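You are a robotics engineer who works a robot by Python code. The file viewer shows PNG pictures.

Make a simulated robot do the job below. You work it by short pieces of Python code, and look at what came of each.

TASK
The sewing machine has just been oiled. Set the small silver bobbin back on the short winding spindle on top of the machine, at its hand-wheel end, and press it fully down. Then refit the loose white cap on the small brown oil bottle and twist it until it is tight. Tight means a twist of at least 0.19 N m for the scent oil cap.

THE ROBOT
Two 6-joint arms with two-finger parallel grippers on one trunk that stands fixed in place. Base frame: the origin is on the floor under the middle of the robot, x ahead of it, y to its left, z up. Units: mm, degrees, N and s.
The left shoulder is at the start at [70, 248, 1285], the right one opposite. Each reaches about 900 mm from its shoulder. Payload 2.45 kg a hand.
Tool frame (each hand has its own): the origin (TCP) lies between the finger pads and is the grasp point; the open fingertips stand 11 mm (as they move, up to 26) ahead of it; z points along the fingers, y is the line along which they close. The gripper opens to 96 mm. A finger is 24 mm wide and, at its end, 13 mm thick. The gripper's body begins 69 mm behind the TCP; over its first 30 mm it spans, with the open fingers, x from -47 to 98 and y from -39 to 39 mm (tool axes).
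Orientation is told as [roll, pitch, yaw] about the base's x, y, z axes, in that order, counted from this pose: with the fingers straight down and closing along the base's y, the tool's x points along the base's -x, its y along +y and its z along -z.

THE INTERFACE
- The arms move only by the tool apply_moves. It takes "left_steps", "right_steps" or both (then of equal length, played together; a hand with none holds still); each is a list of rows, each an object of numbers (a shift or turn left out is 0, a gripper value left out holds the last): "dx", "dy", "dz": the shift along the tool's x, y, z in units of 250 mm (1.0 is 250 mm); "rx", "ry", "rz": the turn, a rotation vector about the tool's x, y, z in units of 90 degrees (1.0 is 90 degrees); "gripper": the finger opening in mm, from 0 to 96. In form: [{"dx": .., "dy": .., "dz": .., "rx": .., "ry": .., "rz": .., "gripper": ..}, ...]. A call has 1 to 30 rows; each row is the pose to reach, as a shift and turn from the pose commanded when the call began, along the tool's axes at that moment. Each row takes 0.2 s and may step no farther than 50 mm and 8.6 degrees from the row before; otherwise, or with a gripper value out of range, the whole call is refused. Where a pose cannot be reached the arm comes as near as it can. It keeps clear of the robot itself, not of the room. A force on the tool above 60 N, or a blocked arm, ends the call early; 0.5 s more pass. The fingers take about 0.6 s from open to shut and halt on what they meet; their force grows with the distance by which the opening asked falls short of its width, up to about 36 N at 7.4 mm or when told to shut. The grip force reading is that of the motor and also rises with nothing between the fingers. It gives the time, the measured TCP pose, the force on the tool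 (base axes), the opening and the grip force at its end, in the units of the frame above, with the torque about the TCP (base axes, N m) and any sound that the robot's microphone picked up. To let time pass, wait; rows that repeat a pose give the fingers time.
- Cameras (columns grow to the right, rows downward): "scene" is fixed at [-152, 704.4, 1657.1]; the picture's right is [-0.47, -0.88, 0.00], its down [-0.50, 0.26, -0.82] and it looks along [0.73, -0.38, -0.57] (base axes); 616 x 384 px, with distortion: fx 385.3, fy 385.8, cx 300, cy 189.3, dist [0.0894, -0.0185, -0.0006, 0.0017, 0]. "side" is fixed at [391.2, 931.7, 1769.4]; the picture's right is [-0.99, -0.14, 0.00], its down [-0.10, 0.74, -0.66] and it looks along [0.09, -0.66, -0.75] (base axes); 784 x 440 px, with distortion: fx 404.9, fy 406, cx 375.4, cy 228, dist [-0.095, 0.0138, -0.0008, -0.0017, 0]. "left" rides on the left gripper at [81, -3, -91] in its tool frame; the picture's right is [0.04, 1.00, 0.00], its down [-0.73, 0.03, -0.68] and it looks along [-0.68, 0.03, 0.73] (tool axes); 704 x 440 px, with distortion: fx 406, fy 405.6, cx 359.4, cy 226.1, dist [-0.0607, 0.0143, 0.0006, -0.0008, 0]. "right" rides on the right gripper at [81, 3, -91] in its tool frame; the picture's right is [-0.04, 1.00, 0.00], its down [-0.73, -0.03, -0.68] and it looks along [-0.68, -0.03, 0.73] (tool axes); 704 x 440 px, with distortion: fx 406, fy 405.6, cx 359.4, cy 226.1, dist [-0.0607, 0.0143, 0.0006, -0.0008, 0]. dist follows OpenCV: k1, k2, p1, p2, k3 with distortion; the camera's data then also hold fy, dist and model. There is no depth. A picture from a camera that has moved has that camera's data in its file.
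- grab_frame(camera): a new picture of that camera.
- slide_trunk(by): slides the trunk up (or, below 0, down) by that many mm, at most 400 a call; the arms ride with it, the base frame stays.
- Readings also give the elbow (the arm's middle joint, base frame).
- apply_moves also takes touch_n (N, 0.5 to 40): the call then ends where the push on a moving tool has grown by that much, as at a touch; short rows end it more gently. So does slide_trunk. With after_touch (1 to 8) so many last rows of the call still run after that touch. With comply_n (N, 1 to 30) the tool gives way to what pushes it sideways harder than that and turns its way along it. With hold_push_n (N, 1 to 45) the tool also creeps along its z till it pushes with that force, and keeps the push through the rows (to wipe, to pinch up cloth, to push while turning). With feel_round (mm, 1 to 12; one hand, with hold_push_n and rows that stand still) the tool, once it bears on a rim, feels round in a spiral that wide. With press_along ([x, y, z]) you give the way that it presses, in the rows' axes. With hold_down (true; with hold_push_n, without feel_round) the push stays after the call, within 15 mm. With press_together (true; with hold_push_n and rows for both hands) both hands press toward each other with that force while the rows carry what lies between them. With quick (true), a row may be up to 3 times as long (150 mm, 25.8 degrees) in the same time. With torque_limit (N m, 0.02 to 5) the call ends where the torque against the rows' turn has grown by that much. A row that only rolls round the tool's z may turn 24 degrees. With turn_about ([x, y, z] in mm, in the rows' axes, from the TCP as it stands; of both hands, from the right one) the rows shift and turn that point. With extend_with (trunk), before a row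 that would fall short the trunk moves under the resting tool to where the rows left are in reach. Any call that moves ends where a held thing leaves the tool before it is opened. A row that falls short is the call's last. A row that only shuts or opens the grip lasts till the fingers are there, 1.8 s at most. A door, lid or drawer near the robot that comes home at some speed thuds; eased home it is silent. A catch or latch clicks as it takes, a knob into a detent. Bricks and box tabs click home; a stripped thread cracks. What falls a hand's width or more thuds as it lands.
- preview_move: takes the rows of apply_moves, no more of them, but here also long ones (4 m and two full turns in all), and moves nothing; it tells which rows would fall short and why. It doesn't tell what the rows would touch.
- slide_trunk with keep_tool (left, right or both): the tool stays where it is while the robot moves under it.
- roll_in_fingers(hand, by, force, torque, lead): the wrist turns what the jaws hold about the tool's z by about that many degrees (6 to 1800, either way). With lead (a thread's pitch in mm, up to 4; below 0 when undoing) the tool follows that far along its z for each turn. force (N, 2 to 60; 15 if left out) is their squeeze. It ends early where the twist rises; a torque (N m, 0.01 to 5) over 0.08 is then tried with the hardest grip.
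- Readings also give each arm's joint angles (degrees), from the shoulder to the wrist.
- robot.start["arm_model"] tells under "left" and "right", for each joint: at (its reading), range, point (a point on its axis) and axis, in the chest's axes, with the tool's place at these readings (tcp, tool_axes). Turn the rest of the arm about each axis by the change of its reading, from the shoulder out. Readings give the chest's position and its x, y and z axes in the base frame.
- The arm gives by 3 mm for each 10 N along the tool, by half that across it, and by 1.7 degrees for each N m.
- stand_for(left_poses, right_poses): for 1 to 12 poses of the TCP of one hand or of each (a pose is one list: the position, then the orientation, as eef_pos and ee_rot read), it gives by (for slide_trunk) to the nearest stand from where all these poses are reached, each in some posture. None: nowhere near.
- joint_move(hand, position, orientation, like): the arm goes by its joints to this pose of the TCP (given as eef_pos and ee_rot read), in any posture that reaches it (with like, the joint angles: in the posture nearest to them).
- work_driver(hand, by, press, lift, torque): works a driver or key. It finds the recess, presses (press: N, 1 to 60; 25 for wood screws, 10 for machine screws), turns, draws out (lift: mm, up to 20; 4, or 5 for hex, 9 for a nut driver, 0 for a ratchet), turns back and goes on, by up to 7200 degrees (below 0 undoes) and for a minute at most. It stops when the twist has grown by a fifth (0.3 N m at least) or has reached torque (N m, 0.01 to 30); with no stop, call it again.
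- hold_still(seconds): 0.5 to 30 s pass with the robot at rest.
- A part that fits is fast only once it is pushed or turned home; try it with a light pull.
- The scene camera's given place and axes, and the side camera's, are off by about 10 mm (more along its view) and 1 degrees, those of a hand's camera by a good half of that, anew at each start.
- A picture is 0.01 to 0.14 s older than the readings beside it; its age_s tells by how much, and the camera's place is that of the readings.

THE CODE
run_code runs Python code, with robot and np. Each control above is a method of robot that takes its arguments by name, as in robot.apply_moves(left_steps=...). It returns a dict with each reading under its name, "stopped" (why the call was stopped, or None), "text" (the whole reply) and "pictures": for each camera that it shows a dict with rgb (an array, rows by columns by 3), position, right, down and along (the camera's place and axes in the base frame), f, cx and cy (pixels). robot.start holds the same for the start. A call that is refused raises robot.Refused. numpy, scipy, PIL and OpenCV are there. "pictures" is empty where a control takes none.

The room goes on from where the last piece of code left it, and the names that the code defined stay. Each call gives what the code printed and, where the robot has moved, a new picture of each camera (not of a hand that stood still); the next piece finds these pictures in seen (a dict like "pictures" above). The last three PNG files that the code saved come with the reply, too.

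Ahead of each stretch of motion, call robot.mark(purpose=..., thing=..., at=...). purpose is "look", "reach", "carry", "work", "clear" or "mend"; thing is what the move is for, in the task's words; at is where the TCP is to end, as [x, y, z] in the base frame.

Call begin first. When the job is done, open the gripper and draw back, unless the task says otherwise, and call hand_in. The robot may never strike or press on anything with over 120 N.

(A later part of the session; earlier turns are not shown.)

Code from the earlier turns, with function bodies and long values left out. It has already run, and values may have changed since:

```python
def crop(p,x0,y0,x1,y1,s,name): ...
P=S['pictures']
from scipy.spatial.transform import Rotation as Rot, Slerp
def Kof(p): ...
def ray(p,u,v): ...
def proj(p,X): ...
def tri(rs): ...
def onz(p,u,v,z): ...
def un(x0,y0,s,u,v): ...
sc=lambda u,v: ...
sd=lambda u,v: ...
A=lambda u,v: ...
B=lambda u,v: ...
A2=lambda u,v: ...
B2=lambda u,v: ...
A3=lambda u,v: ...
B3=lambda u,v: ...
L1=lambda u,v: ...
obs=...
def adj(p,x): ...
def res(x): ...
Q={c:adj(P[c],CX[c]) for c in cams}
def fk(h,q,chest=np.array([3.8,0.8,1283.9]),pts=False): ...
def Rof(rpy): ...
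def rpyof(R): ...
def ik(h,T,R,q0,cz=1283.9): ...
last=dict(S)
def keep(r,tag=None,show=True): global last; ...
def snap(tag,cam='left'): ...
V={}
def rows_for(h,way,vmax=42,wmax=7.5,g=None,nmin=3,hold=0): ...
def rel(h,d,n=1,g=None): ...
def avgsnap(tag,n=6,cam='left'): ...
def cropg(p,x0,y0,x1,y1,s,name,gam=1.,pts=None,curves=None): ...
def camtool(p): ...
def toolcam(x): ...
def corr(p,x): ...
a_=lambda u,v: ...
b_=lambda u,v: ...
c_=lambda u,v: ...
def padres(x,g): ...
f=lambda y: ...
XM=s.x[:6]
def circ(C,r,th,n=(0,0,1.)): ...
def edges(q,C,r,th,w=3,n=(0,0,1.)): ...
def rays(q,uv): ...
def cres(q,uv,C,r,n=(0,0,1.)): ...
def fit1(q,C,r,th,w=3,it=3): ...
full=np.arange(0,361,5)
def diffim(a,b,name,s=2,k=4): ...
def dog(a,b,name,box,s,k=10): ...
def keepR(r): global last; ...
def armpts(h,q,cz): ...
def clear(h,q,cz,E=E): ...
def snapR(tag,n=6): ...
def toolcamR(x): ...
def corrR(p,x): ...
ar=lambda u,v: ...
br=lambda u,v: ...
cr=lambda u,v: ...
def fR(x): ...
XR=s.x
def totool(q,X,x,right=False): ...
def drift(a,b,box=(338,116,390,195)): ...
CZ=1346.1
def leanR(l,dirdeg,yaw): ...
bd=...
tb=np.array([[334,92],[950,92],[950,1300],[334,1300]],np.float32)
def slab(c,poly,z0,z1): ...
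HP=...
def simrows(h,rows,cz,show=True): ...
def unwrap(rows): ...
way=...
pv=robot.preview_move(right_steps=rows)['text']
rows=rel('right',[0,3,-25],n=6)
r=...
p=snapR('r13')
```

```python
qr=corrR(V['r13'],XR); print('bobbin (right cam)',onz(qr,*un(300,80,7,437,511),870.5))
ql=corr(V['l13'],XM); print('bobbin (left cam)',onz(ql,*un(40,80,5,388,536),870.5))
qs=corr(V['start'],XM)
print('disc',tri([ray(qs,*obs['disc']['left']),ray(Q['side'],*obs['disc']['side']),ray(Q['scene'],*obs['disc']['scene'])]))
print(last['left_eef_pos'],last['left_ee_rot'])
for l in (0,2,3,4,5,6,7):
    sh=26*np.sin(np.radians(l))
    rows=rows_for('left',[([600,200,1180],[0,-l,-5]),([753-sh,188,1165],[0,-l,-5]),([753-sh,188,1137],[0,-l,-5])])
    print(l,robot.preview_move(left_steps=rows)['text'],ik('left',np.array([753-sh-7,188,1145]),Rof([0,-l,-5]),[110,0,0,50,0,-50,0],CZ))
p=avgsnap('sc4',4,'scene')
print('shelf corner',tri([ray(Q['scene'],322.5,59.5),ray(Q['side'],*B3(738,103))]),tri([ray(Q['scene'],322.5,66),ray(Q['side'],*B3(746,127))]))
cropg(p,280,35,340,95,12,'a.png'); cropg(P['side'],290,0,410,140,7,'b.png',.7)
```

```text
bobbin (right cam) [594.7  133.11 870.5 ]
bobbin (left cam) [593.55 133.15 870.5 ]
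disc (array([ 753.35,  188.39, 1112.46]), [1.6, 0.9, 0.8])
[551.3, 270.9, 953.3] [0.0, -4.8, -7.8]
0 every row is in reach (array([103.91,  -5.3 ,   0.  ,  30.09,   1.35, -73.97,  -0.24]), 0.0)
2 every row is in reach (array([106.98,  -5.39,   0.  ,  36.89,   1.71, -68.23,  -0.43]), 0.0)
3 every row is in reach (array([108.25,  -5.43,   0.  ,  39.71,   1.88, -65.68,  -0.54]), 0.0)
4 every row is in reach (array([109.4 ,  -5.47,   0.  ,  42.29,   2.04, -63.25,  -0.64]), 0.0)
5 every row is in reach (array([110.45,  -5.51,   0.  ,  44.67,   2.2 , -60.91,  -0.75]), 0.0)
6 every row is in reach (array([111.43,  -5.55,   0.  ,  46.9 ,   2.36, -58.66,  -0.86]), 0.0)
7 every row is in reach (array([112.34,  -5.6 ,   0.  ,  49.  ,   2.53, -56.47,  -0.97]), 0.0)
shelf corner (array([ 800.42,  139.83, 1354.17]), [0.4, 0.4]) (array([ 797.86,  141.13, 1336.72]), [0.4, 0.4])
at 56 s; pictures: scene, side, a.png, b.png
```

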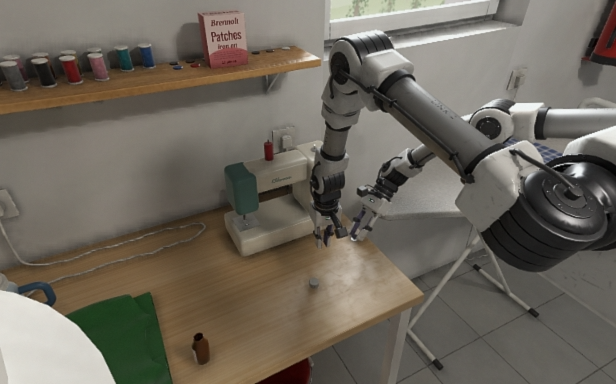

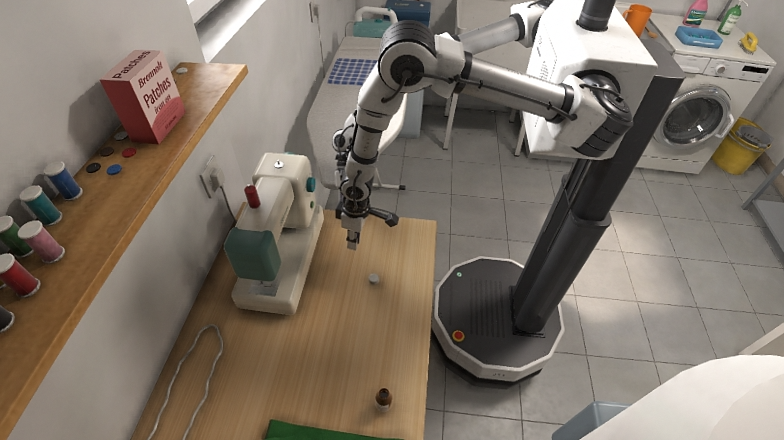

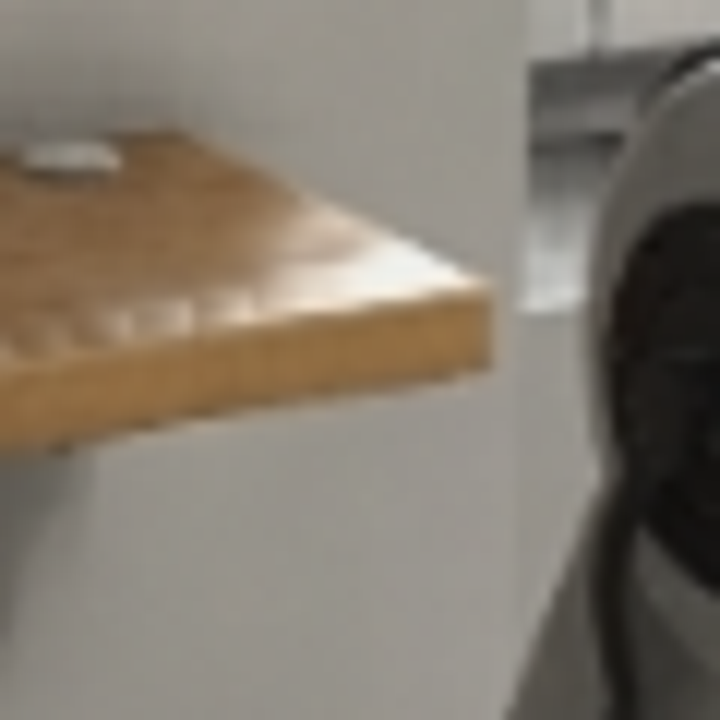

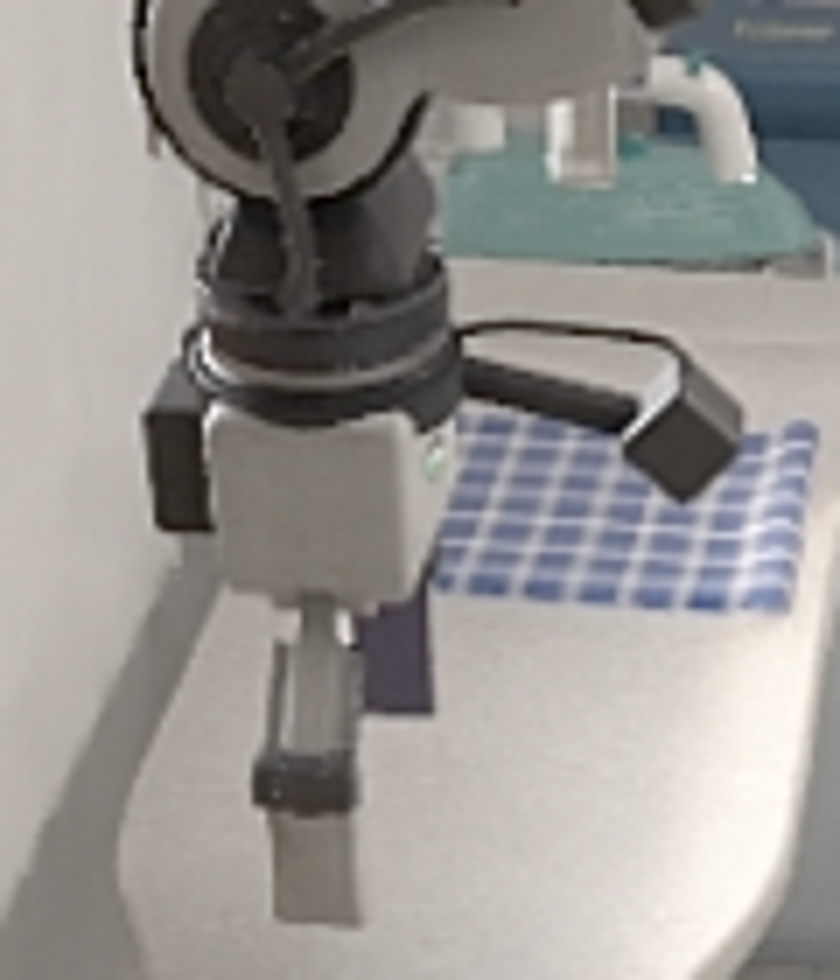

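```python
mc=np.array([[665,100],[835,100],[835,470],[665,470]],np.float32)
def simrows(h,rows,cz,show=True):
    T0=np.array(last[h+'_eef_pos']);Rr=Rof(last[h+'_ee_rot']);q=np.array(last[h+'_joint angles']); out=[]
    for w in rows:
        g=lambda k:w.get(k,0.)
        T=T0+Rr@np.array([g('dx'),g('dy'),g('dz')])*250; R=Rr@Rot.from_rotvec(np.radians(np.array([g('rx'),g('ry'),g('rz')])*90)).as_matrix()
        q,e=ik(h,T,R,q,cz); pts=armpts(h,q,cz)[:-1]+[(T+R@x,0) for x in HP]; out.append(pts)
        if show: print(T.round(),q.round(),e,round(min(slab(c,bd,845,882)-r for c,r in pts)),round(min(slab(c,tb,760,859)-r for c,r in pts)),round(min(slab(c,mc,859,1112)-r for c,r in pts)))
    return out
Rv=Rof([0,-38,72])
way=[([602,85,930],[0,41,-80]),([625,-15,1040],rpyof(leanR(40,85,180))),([690,15,1135],[0,-38,72])]
rr=unwrap(rows_for('right',way,vmax=36,wmax=7.7,g=24)); print(len(rr))
for w in rr[3:]: w['gripper']=80
rl=rows_for('left',[([590,150,935],[0,0,-5]),([590,133.5,908],[0,0,-5])],vmax=22,g=32)
rl=[dict(gripper=32)]*(len(rr)-len(rl))+rl
a=simrows('right',rr,CZ); b=simrows('left',rl,CZ,False)
print([round(min(np.linalg.norm(c1-c2)-r1-r2 for c1,r1 in pa for c2,r2 in pb)) for pa,pb in zip(a,b)])
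simrows('left',rl[-10:],CZ)
print(robot.preview_move(left_steps=rl,right_steps=rr)['text'])
tc=toolcamR(XR); print(proj(tc,Rv.T@(np.array([753,188,1120])-[690,15,1135])))
```

```text
28
[598. 110. 897.] [  82.  -21.    0.   41. -125.   48. -120.] 0.0 46 10 16
[601.  93. 920.] [  87.  -20.    0.   49. -121.   48. -124.] 0.0 49 33 22
[603.  77. 939.] [  91.  -19.    0.   54. -119.   48. -123.] 0.0 57 52 30
[606.  64. 954.] [  94.  -18.    0.   59. -116.   49. -119.] 0.0 65 67 21
[608.  51. 966.] [  97.  -17.    0.   62. -114.   49. -113.] 0.0 74 83 22
[610.  39. 977.] [  99.  -16.    0.   65. -113.   49. -107.] 0.0 74 98 39
[611.  27. 987.] [ 101.  -15.    0.   68. -111.   49. -101.] 0.0 75 112 46
[613.  17. 995.] [ 102.  -14.    0.   70. -110.   48.  -95.] 0.0 79 125 57
[ 614.    8. 1003.] [ 104.  -13.    0.   72. -109.   48.  -88.] 0.0 85 137 72
[ 616.    0. 1010.] [ 105.  -13.    0.   74. -109.   47.  -81.] 0.0 91 147 82
[ 618.   -6. 1017.] [ 106.  -12.    0.   75. -108.   47.  -74.] 0.0 98 157 83
[ 620.  -11. 1024.] [ 108.  -12.    0.   77. -108.   46.  -66.] 0.0 105 165 84
[ 622.  -14. 1031.] [ 109.  -12.    0.   78. -108.   46.  -58.] 0.0 112 173 85
[ 625.  -15. 1039.] [ 110.  -12.    0.   78. -108.   45.  -49.] 0.0 121 180 85
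[ 627.  -15. 1047.] [ 111.  -12.    0.   79. -108.   45.  -41.] 0.0 129 186 84
[ 631.  -15. 1055.] [ 112.  -12.    0.   79. -107.   45.  -33.] 0.0 137 193 85
[ 635.  -15. 1063.] [ 113.  -12.    0.   79. -107.   45.  -24.] 0.0 144 199 83
[ 639.  -14. 1071.] [ 114.  -12.    0.   79. -107.   45.  -16.] 0.0 152 206 80
[ 643.  -13. 1079.] [ 114.  -13.    0.   79. -106.   45.   -7.] 0.0 159 212 78
[ 648.  -12. 1086.] [ 115.  -13.    0.   79. -107.   44.    2.] 0.0 167 218 77
[ 654.  -10. 1094.] [ 116.  -13.    0.   78. -107.   44.   12.] 0.0 175 223 77
[ 659.   -8. 1101.] [ 116.  -13.    0.   78. -108.   44.   22.] 0.0 184 229 77
[ 665.   -5. 1108.] [ 117.  -14.    0.   77. -109.   44.   32.] 0.0 192 234 76
[ 671.   -1. 1115.] [ 117.  -14.    0.   75. -110.   43.   42.] 0.0 200 240 75
[ 677.    3. 1122.] [ 117.  -15.    0.   74. -112.   43.   53.] 0.0 209 245 70
[ 684.    9. 1129.] [ 117.  -15.    0.   72. -114.   43.   65.] 0.0 218 251 62
[ 688.   13. 1133.] [ 117.  -16.    0.   70. -115.   43.   73.] 0.0 224 255 56
[ 690.   15. 1135.] [ 117.  -16.    0.   70. -116.   43.   76.] 0.0 226 256 54
[84, 102, 118, 133, 147, 158, 166, 175, 184, 192, 198, 204, 208, 208, 209, 210, 213, 209, 194, 174, 156, 141, 120, 101, 88, 74, 68, 66]
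[560. 250. 953.] [110.   0.   0.  95.   2. -12. -10.] 0.0 236 67 44
[568. 229. 952.] [110.  -3.   0.  92.   5. -14.  -9.] 0.0 214 66 35
[576. 211. 950.] [109.  -5.   0.  90.   6. -17.  -8.] 0.0 195 65 27
[581. 194. 948.] [108.  -7.   0.  87.   7. -19.  -6.] 0.0 177 62 20
[586. 178. 945.] [107.  -9.   0.  84.   7. -21.  -4.] 0.0 161 59 15
[589. 165. 941.] [106. -11.   0.  82.   7. -23.  -2.] 0.0 146 55 11
[590. 152. 936.] [105. -12.   0.  80.   7. -25.  -0.] 0.0 133 51 8
[590. 142. 926.] [103. -13.   0.  78.   7. -25.   1.] 0.0 121 41 8
[590. 136. 913.] [101. -14.   0.  76.   6. -25.   3.] 0.0 113 28 8
[590. 133. 908.] [101. -14.   0.  76.   6. -25.   3.] 0.0 108 23 8
every row is in reach
[[359.46 235.26]]
at 56 s; pictures: scene, side
```

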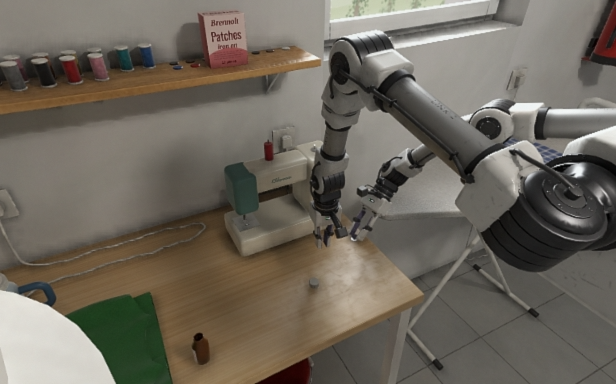

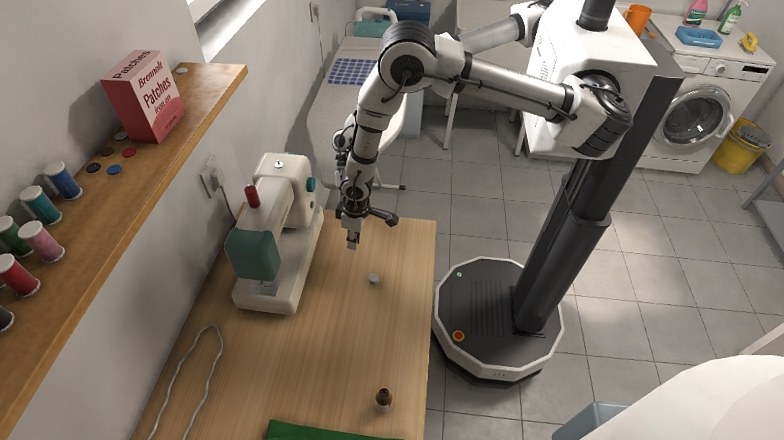

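```python
robot.mark(purpose='reach',thing='small silver bobbin',at=[590,133.5,885])
r=robot.apply_moves(left_steps=rl,right_steps=rr); keep(r); print(r['right_eef_pos'],r['right_ee_rot'])
p=avgsnap('l14'); q=corr(p,XM); snapR('r14')
f=fit1(q,[594,133,870.5],10.1,np.arange(-130,131,8),5); print(f[0],f[1],f[3],totool(q,f[0],XM))
cropg(q,290,80,430,210,7,'b.png',.8,curves=[proj(q,circ(f[0],f[1],full))]); cropg(V['r14'],320,205,400,275,12,'c.png',.8)
```

```text
t: 62.4
left_eef_pos: [590.5, 131.7, 908.0]
left_ee_rot: [-0.2, -0.2, -5.0]
left_contact_force: [0.0, -0.1, 0.5]
left_moment: [-0.01, 0.0, 0.02]
left_width: 31.9
left_finger_force: 0.1
left_joint angles: [101.7, -14.2, 0.0, 77.9, 7.4, -23.3, 2.1]
left_elbow: [431.8, 158.2, 1388.8]
left joints allow a turn about the tool's z of: [170.0, -170.0]
right joints allow a turn about the tool's z of: [90.0, -240.0]
trunk travel left (down, up): [-830.0, 10.0]
chest position: [6.3, 2.0, 1346.7]
[688.8, 13.9, 1135.8] [0.0, -38.3, 72.0]
[594.44 131.01 870.5 ] 10.000396632156502 0.05750827948081166 [-4.14 -0.12 36.9 ]
at 62 s; pictures: scene, right, left, side, b.png, c.png
```

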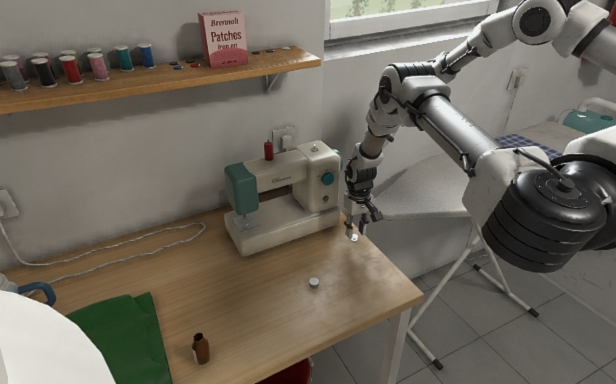

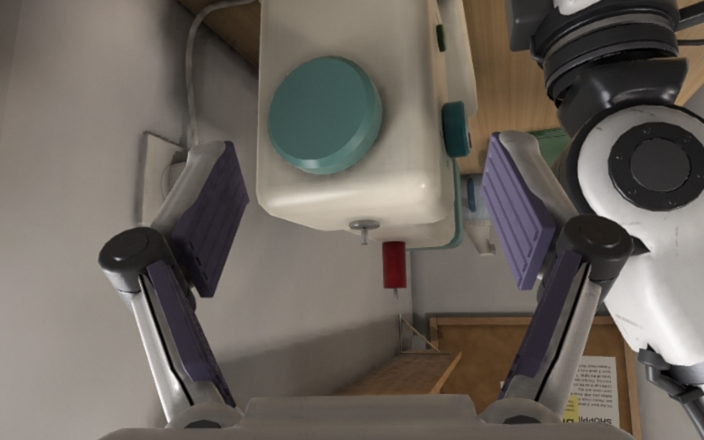

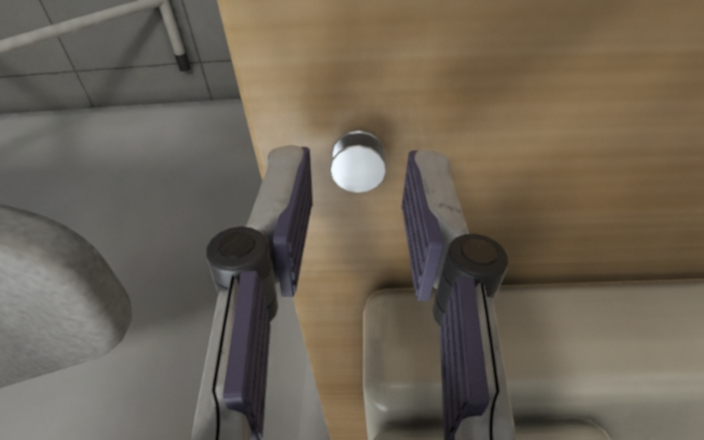

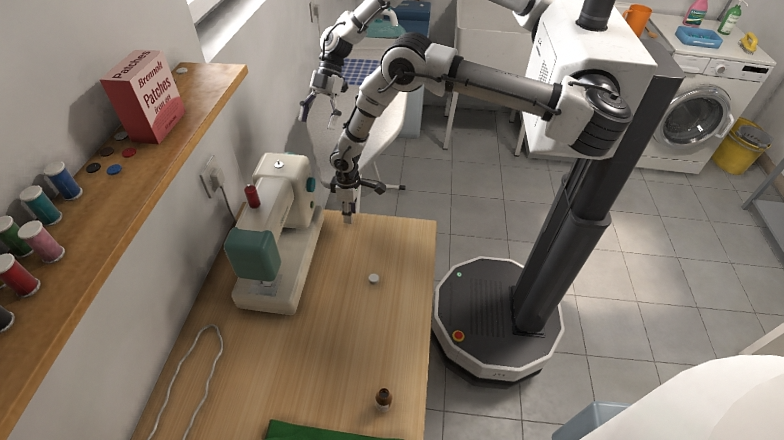

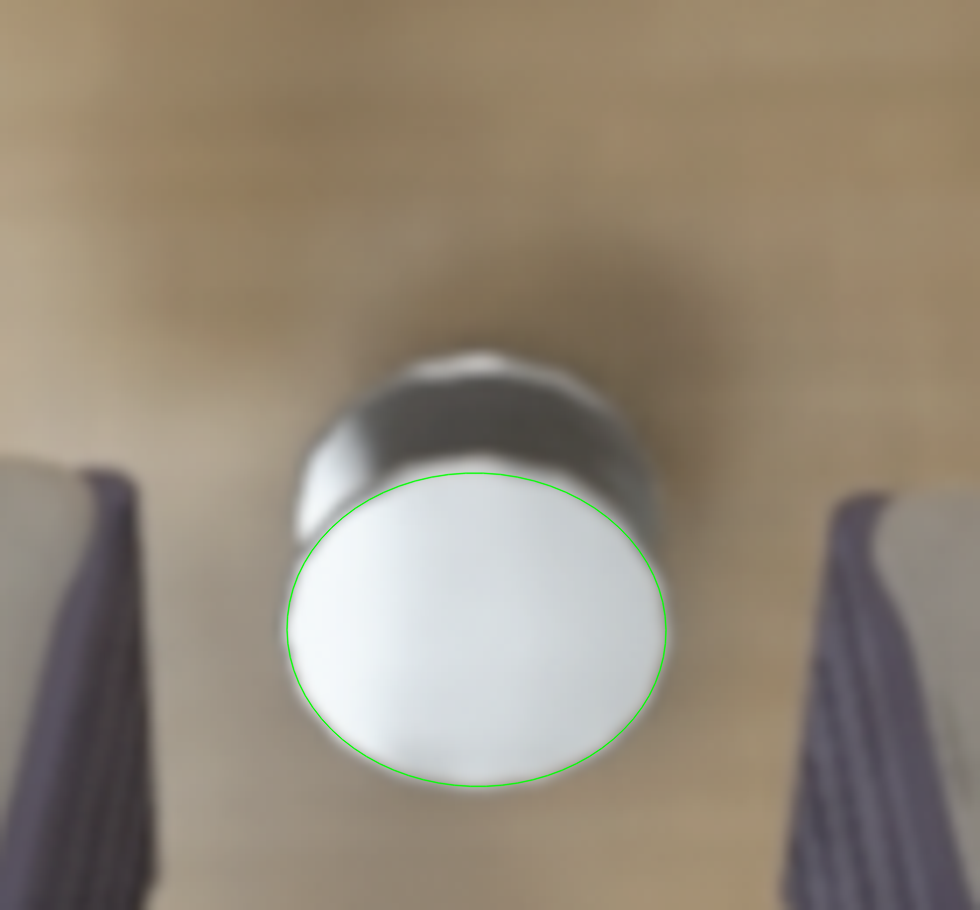

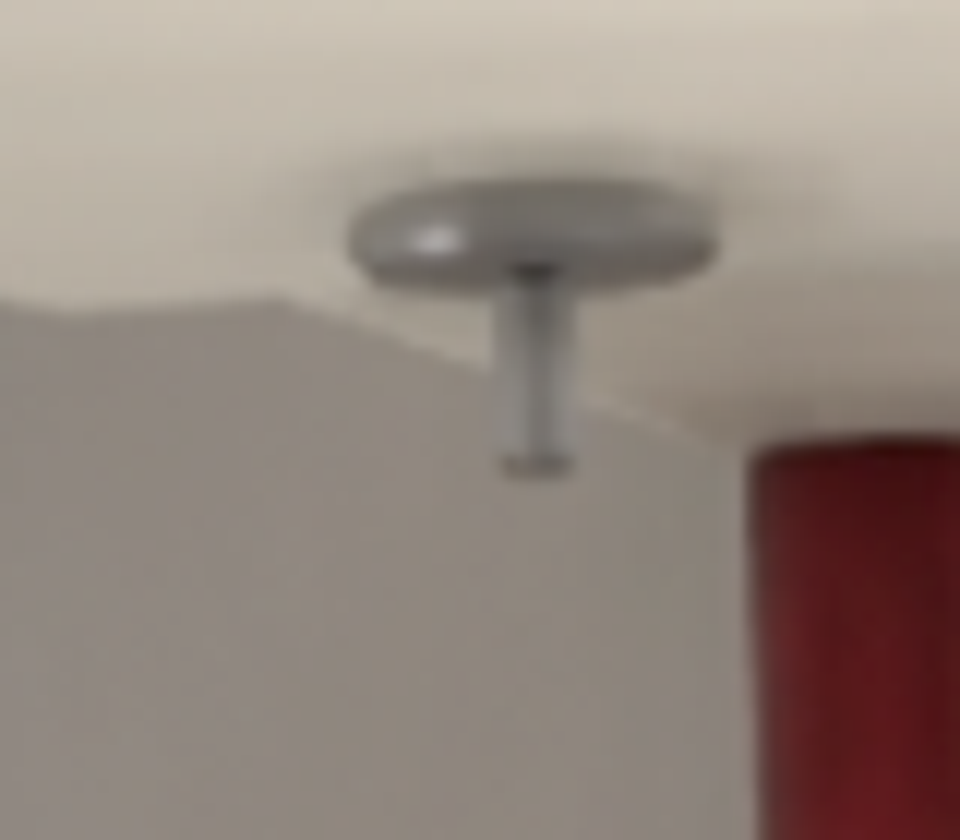

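```python
r=keep(robot.apply_moves(left_steps=rel('left',[0,0,-27],n=6),touch_n=3))
if r['stopped'] and r['left_eef_pos'][2]<888.5:
    row=dict(dz=1.4/250,gripper=25)
    r=keep(robot.apply_moves(left_steps=[row,row,row]))
    if r['left_mean force'][2]>2:
        r=keep(robot.apply_moves(left_steps=[dict(gripper=18.2)]*2))
p=avgsnap('l15'); cropg(p,290,120,430,250,7,'b.png',.8)
qr=corrR(V['r14'],XR)
for n,uvr,uvl in (('disc',un(320,205,12,536,257),obs['disc']['left']),('tip',un(320,205,12,538,472),obs['tip']['left'])):
    print(n,tri([ray(qr,*uvr),ray(qs,*uvl)]))
```

```text
t: 64.2
left_eef_pos: [590.0, 132.5, 885.6]
left_ee_rot: [-0.1, -0.1, -4.9]
left_contact_force: [-0.1, -0.4, 0.7]
left_moment: [0.03, 0.01, 0.02]
left_width: 31.9
left_finger_force: 0.7
left_joint angles: [98.6, -13.9, 0.0, 75.4, 5.4, -22.7, 3.8]
left_elbow: [436.6, 158.3, 1372.9]
left joints allow a turn about the tool's z of: [170.0, -170.0]
trunk travel left (down, up): [-830.0, 10.0]
chest position: [6.3, 1.9, 1346.6]
stopped in row 6 (left hand): the force on the tool changed by as much as was asked; the commanded pose now lies on the row's line, as far along as the tool got
t: 64.9
left_eef_pos: [588.3, 132.8, 886.1]
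left_ee_rot: [0.0, 0.0, -4.9]
left_contact_force: [-0.9, 1.3, 4.1]
left_mean force: [-0.31, 0.52, 3.08]
left_moment: [0.06, 0.0, -0.02]
left_width: 25.2
left_finger_force: 0.1
left_joint angles: [98.6, -13.8, 0.0, 75.2, 5.1, -22.9, 4.0]
left_elbow: [434.2, 156.9, 1371.4]
left joints allow a turn about the tool's z of: [170.0, -170.0]
trunk travel left (down, up): [-830.0, 10.0]
chest position: [6.4, 0.8, 1346.1]
t: 66.2
left_eef_pos: [588.4, 132.4, 886.2]
left_ee_rot: [0.0, 0.0, -5.0]
left_contact_force: [-0.5, 0.5, 2.9]
left_mean force: [-0.95, 1.26, 4.11]
left_moment: [0.06, 0.05, 0.01]
left_width: 21.2
left_finger_force: 10.3
left_joint angles: [98.6, -13.9, 0.0, 75.3, 5.1, -22.9, 4.0]
left_elbow: [434.6, 155.3, 1369.6]
left joints allow a turn about the tool's z of: [170.0, -170.0]
trunk travel left (down, up): [-830.0, 10.0]
chest position: [6.7, 0.7, 1346.1]
disc (array([ 749.87,  188.91, 1114.08]), [0.1, 0.1])
tip (array([ 749.7 ,  188.7 , 1127.33]), [0.5, 0.5])
at 66 s; pictures: scene, left, side, b.png
```

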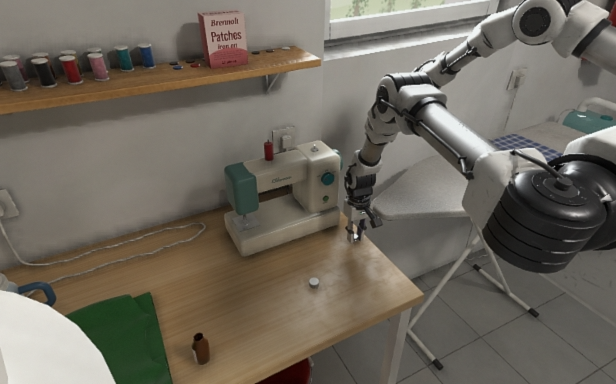

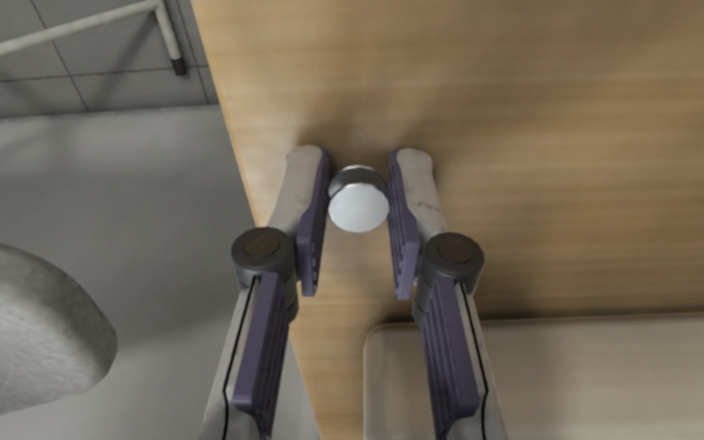

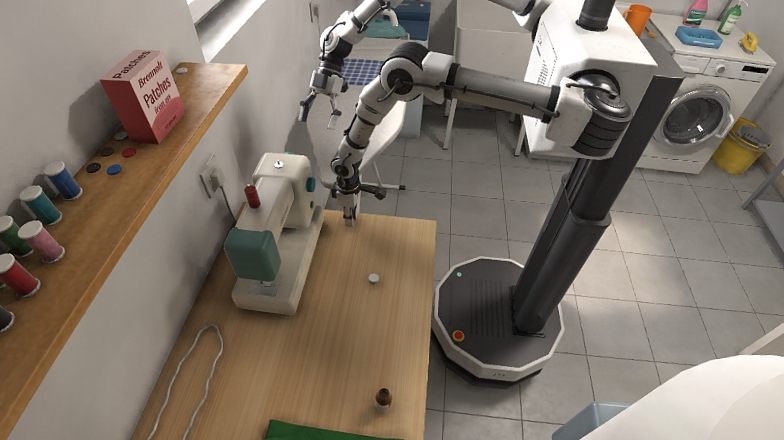

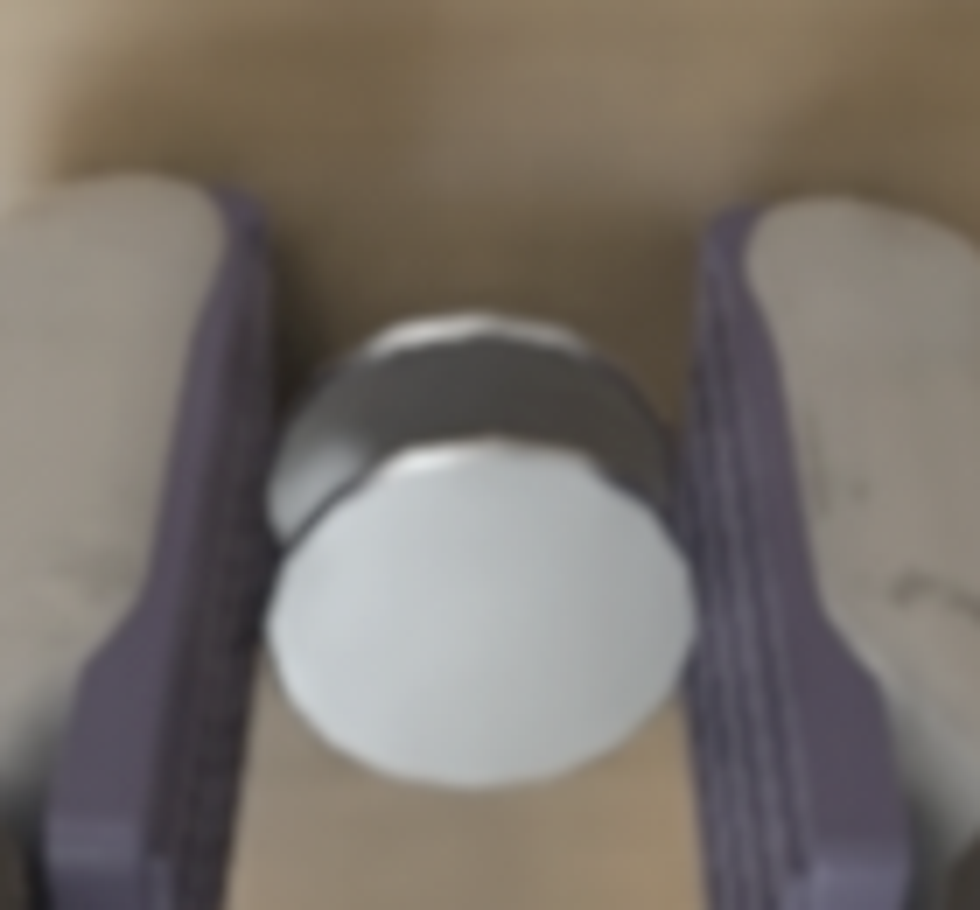

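```python
robot.mark(purpose='carry',thing='small silver bobbin',at=[746,189,1155])
r=keep(robot.apply_moves(left_steps=[dict(dz=-2.2/250),dict(dz=-4.5/250)]))
p=avgsnap('l16'); cropg(p,290,120,430,250,6,'a.png',.8)
r=keep(robot.hold_still(seconds=1.5))
p=avgsnap('l17'); cropg(p,290,120,430,250,6,'b.png',.8)
c,W=drift(V['l16'],V['l17'],(334,160,384,238)); print(c,np.round(W,4).tolist())
```

```text
t: 67.0
left_eef_pos: [589.9, 131.5, 890.3]
left_ee_rot: [-0.1, -0.1, -5.0]
left_contact_force: [0.1, 0.8, -0.2]
left_moment: [0.06, 0.02, -0.01]
left_width: 21.2
left_finger_force: 11.0
left_joint angles: [99.1, -13.9, 0.0, 75.6, 5.5, -23.0, 3.7]
left_elbow: [436.4, 156.9, 1373.3]
left joints allow a turn about the tool's z of: [170.0, -170.0]
trunk travel left (down, up): [-830.0, 10.0]
chest position: [6.9, 0.6, 1346.0]
t: 68.5
left_eef_pos: [589.9, 131.4, 890.0]
left_ee_rot: [-0.1, -0.1, -5.0]
left_contact_force: [-0.2, -0.6, -0.4]
left_mean force: [-0.15, 0.08, 0.19]
left_moment: [-0.01, -0.03, 0.03]
left_width: 21.2
left_finger_force: 10.3
left_joint angles: [99.1, -13.9, 0.0, 75.5, 5.5, -23.0, 3.7]
left_elbow: [436.4, 156.9, 1373.3]
trunk travel left (down, up): [-830.0, 10.0]
chest position: [6.7, -0.3, 1346.0]
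0.9997563611356212 [[1.0006999969482422, 0.0, -0.014700000174343586], [0.0010000000474974513, 1.0, -0.01850000023841858]]
at 68 s; pictures: scene, left, side, a.png, b.png
```

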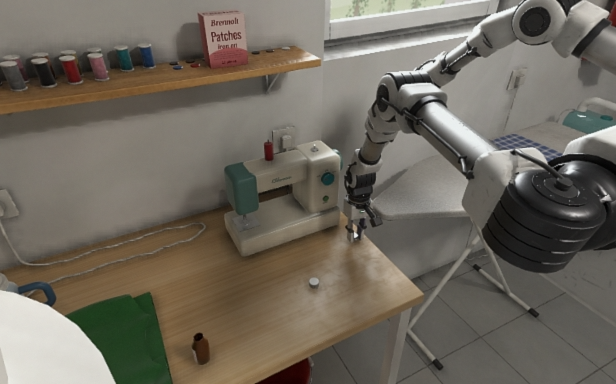

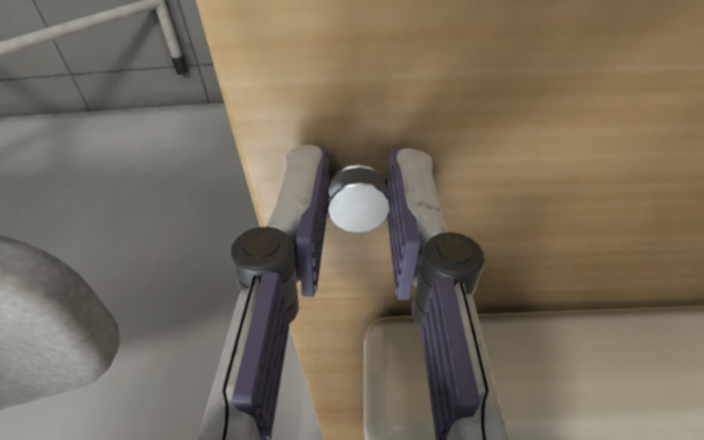

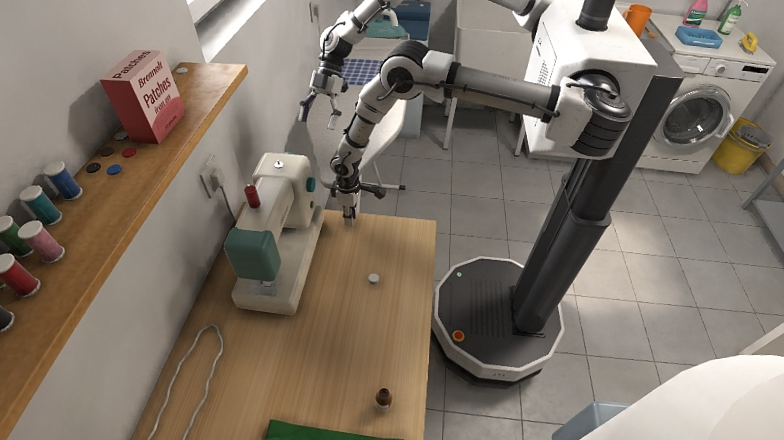

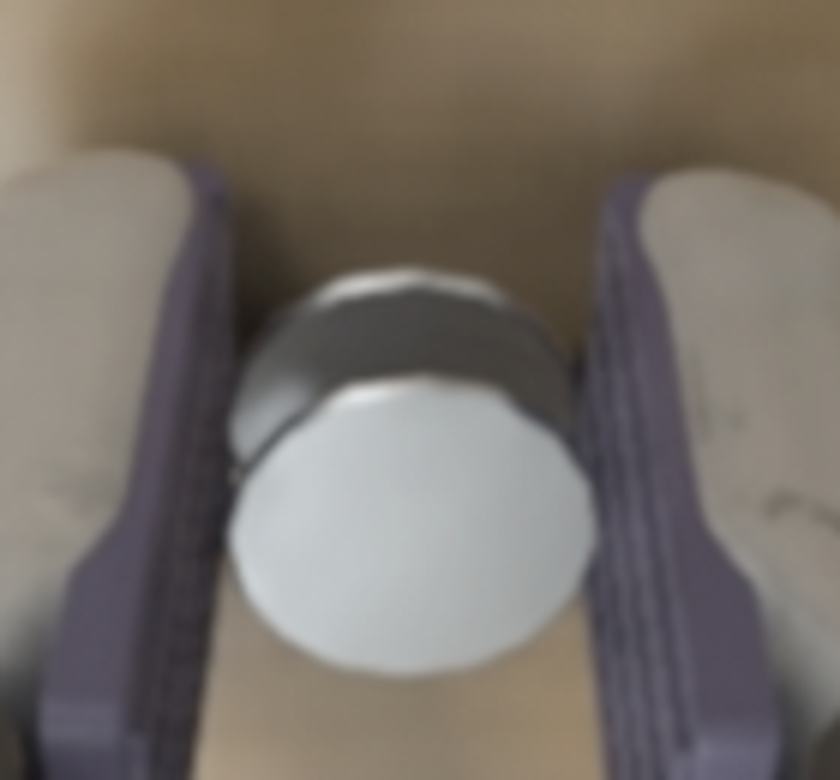

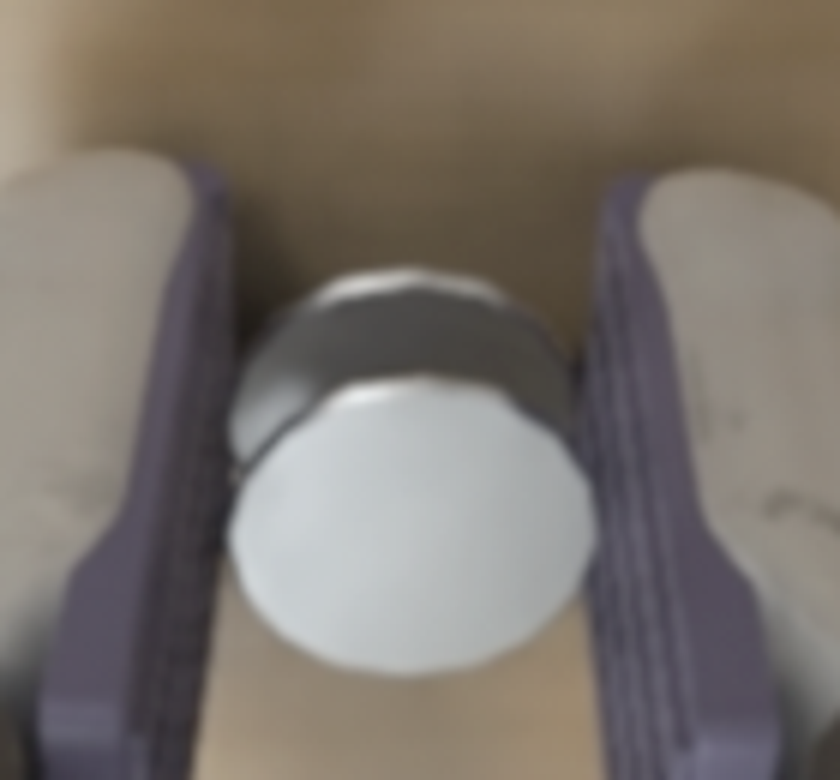

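```python
RV=[0,0,-5]
rows=rows_for('left',[([588,175,1050],RV),([612,197,1160],RV),([690,193,1178],RV),([745,189.3,1168],RV)],vmax=28)
pv=robot.preview_move(left_steps=rows)['text'];print(pv,len(rows))
if 'every row' in pv:
    r=keep(robot.apply_moves(left_steps=rows))
p=avgsnap('l18'); snapR('r18')
cropg(p,290,110,430,250,7,'b.png',.8); cropg(V['r18'],320,205,410,305,10,'c.png',.7)
```

```text
every row is in reach 19
t: 73.5
left_eef_pos: [744.6, 189.7, 1167.1]
left_ee_rot: [-0.1, -0.1, -5.0]
left_contact_force: [-0.1, -0.1, -0.7]
left_moment: [0.01, -0.01, 0.01]
left_width: 21.2
left_finger_force: 10.5
left_joint angles: [110.0, -5.2, 0.0, 38.2, 1.9, -71.4, -0.7]
left_elbow: [433.5, 214.9, 1445.8]
left joints allow a turn about the tool's z of: [170.0, -170.0]
trunk travel left (down, up): [-830.0, 10.0]
chest position: [7.0, -0.1, 1346.0]
at 74 s; pictures: scene, left, side, b.png, c.png
```

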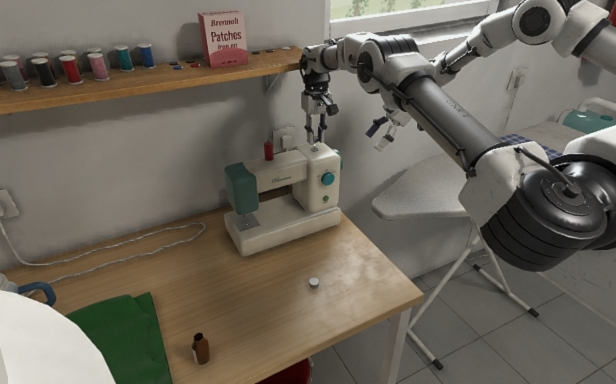

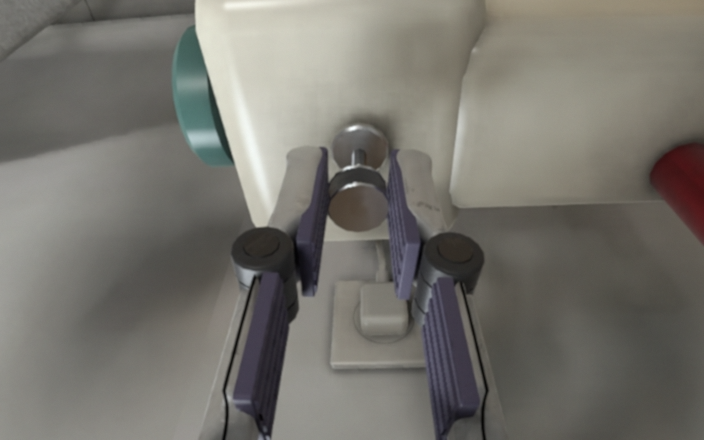

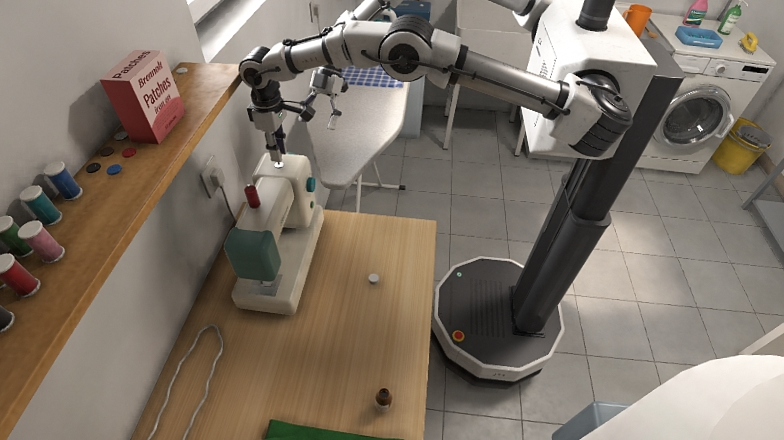

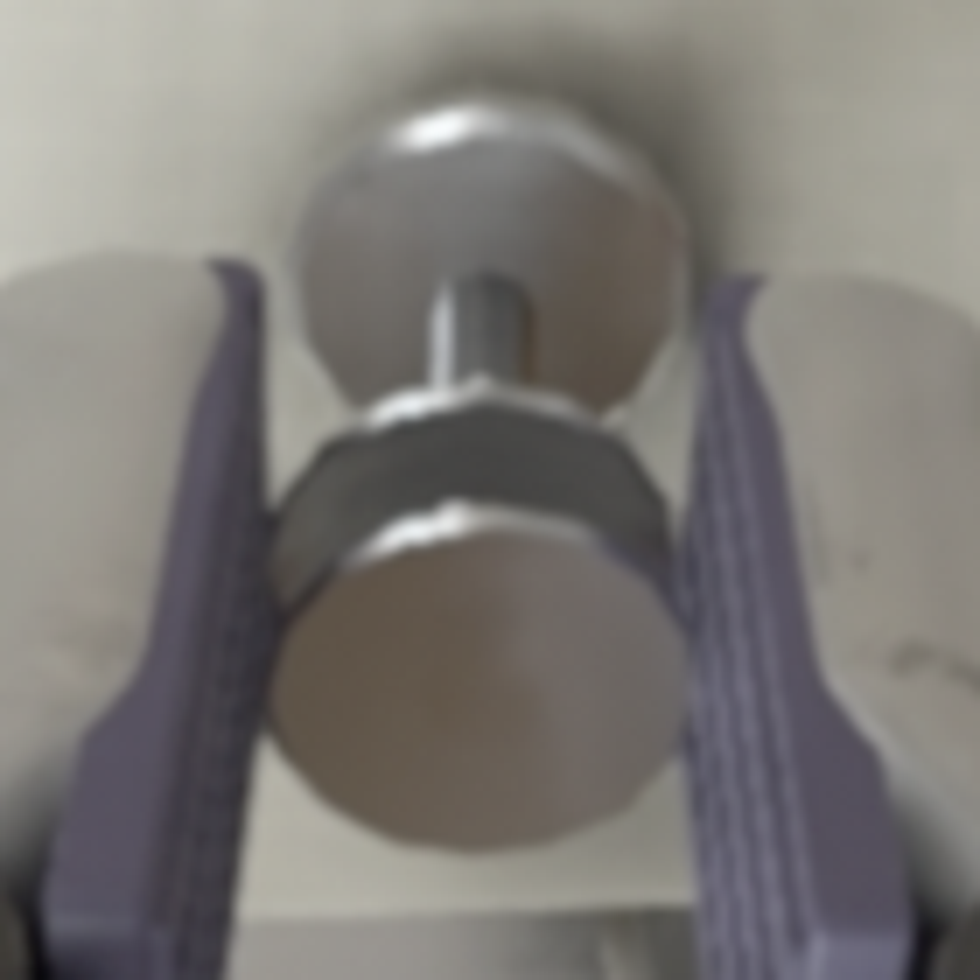

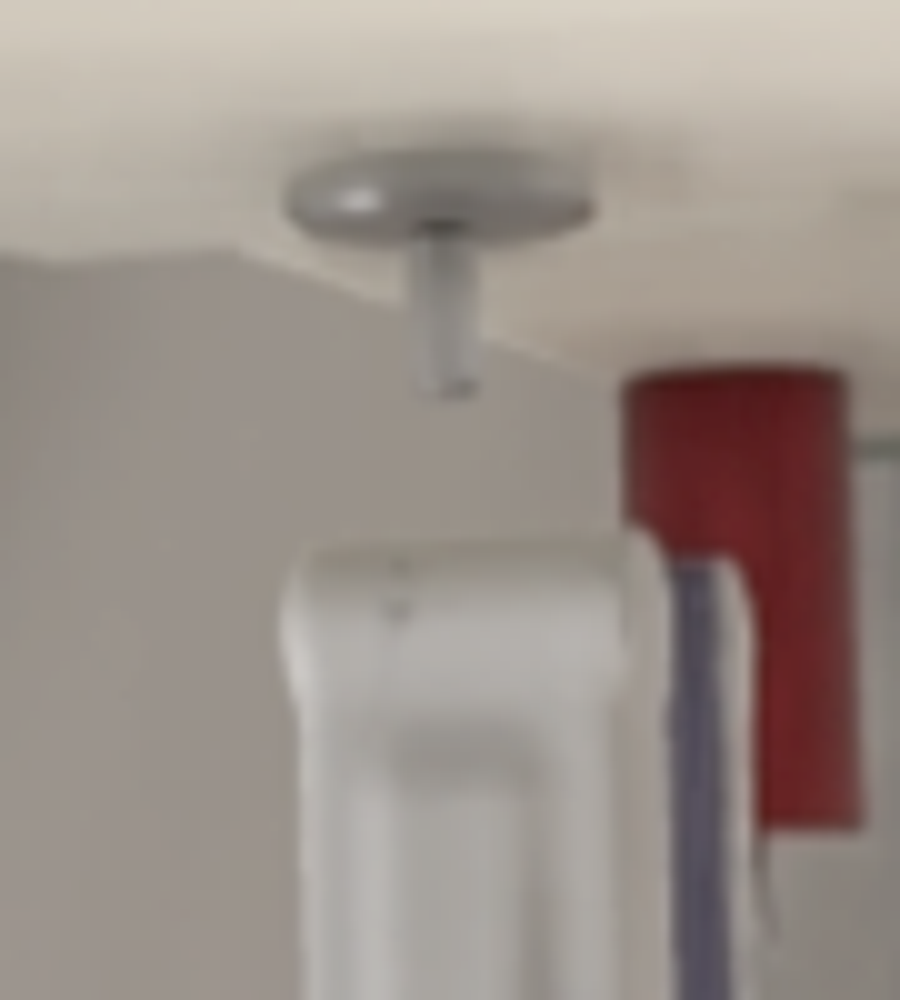

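```python
q=corr(V['l18'],XM); qr=corrR(V['r18'],XR)
def tcp_of(q,x=XM):
    tc=toolcam(x); Rw=np.array([q['right'],q['down'],q['along']]).T; Rt=np.array([tc['right'],tc['down'],tc['along']]).T
    R=Rw@Rt.T; return q['position']-R@tc['position'],R
T,R=tcp_of(q); print('tcp',T)
tq=dict(toolcam(XM),rgb=V['l17']['rgb'])
for zt in (14.3,15,15.7):
    fb=fit1(tq,onz(tq,358.7,207.5,zt),10.1,np.arange(60,301,6),2); print('bobbin in tool',fb[0],fb[1],fb[3])
for z in (1113,1114,1115):
    fd=fit1(q,onz(q,*un(290,110,7,488,302),z),11,np.r_[np.arange(70,130,5),np.arange(230,290,5)],2); print('disc',fd[0],fd[1],fd[3],totool(q,fd[0],XM), totool(q,onz(q,*un(290,110,7,483,272),z),XM)-[2.5,0,0])
c=np.array([T+R@[sx*12,sy*22.5,20] for sx,sy in((-1,-1),(1,-1),(1,1))]+[T+R@[12,-10.6,20],T+R@[12,10.6,20],T+R@[12,-10.6,26.3],[749.7,188.7,1127.3]])
print((proj(qr,c)-[320,205]+.5)*10-.5)
```

```text
tcp [ 743.35  189.87 1166.87]
bobbin in tool [-4.14  0.19 14.3 ] 9.83710177126893 0.1793700199814569
bobbin in tool [-4.74  0.21 15.  ] 9.906653146682821 0.1801575403326202
bobbin in tool [-5.33  0.22 15.7 ] 9.970553461190422 0.18232690457966147
disc [ 748.74  190.02 1113.  ] 11.417138340948783 0.18116908135657075 [-5.34  0.68 53.86] [-7.66  0.19 53.86]
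disc [ 748.11  190.06 1114.  ] 11.326507786071058 0.178077430180261 [-4.71  0.67 52.86] [-7.04  0.18 52.86]
disc [ 747.5   190.09 1115.  ] 11.250834458621599 0.17715886496205627 [-4.11  0.64 51.86] [-6.43  0.16 51.86]
[[300.51 643.34]
 [641.71 630.45]
 [755.85 654.22]
 [675.25 637.44]
 [728.81 648.59]
 [672.21 548.01]
 [449.01 388.64]]
at 74 s; pictures: none, as the robot has not moved
```

```python
robot.mark(purpose='carry',thing='small silver bobbin',at=[745.5,189.8,1140.5])
rows=[dict(dx=-1.6/250,dy=0.15/250,dz=d/250) for d in (4,8,11,13,15,17,19,21,23,25,27,28.5)]
r=keep(robot.apply_moves(left_steps=rows,touch_n=2))
p=avgsnap('l19'); snapR('r19')
cropg(p,290,110,430,250,7,'b.png',.8); cropg(V['r19'],320,205,410,305,10,'c.png',.7)
```

```text
t: 76.3
left_eef_pos: [746.3, 190.5, 1140.6]
left_ee_rot: [-0.1, -0.1, -5.0]
left_contact_force: [-0.7, 1.2, 1.2]
left_moment: [0.0, -0.01, 0.02]
left_width: 21.2
left_finger_force: 9.9
left_joint angles: [107.2, -5.2, 0.0, 36.7, 1.6, -70.0, -0.6]
left_elbow: [437.7, 213.7, 1428.6]
left joints allow a turn about the tool's z of: [170.0, -170.0]
trunk travel left (down, up): [-830.0, 10.0]
chest position: [6.8, 0.1, 1346.0]
at 76 s; pictures: scene, left, side, b.png, c.png
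```

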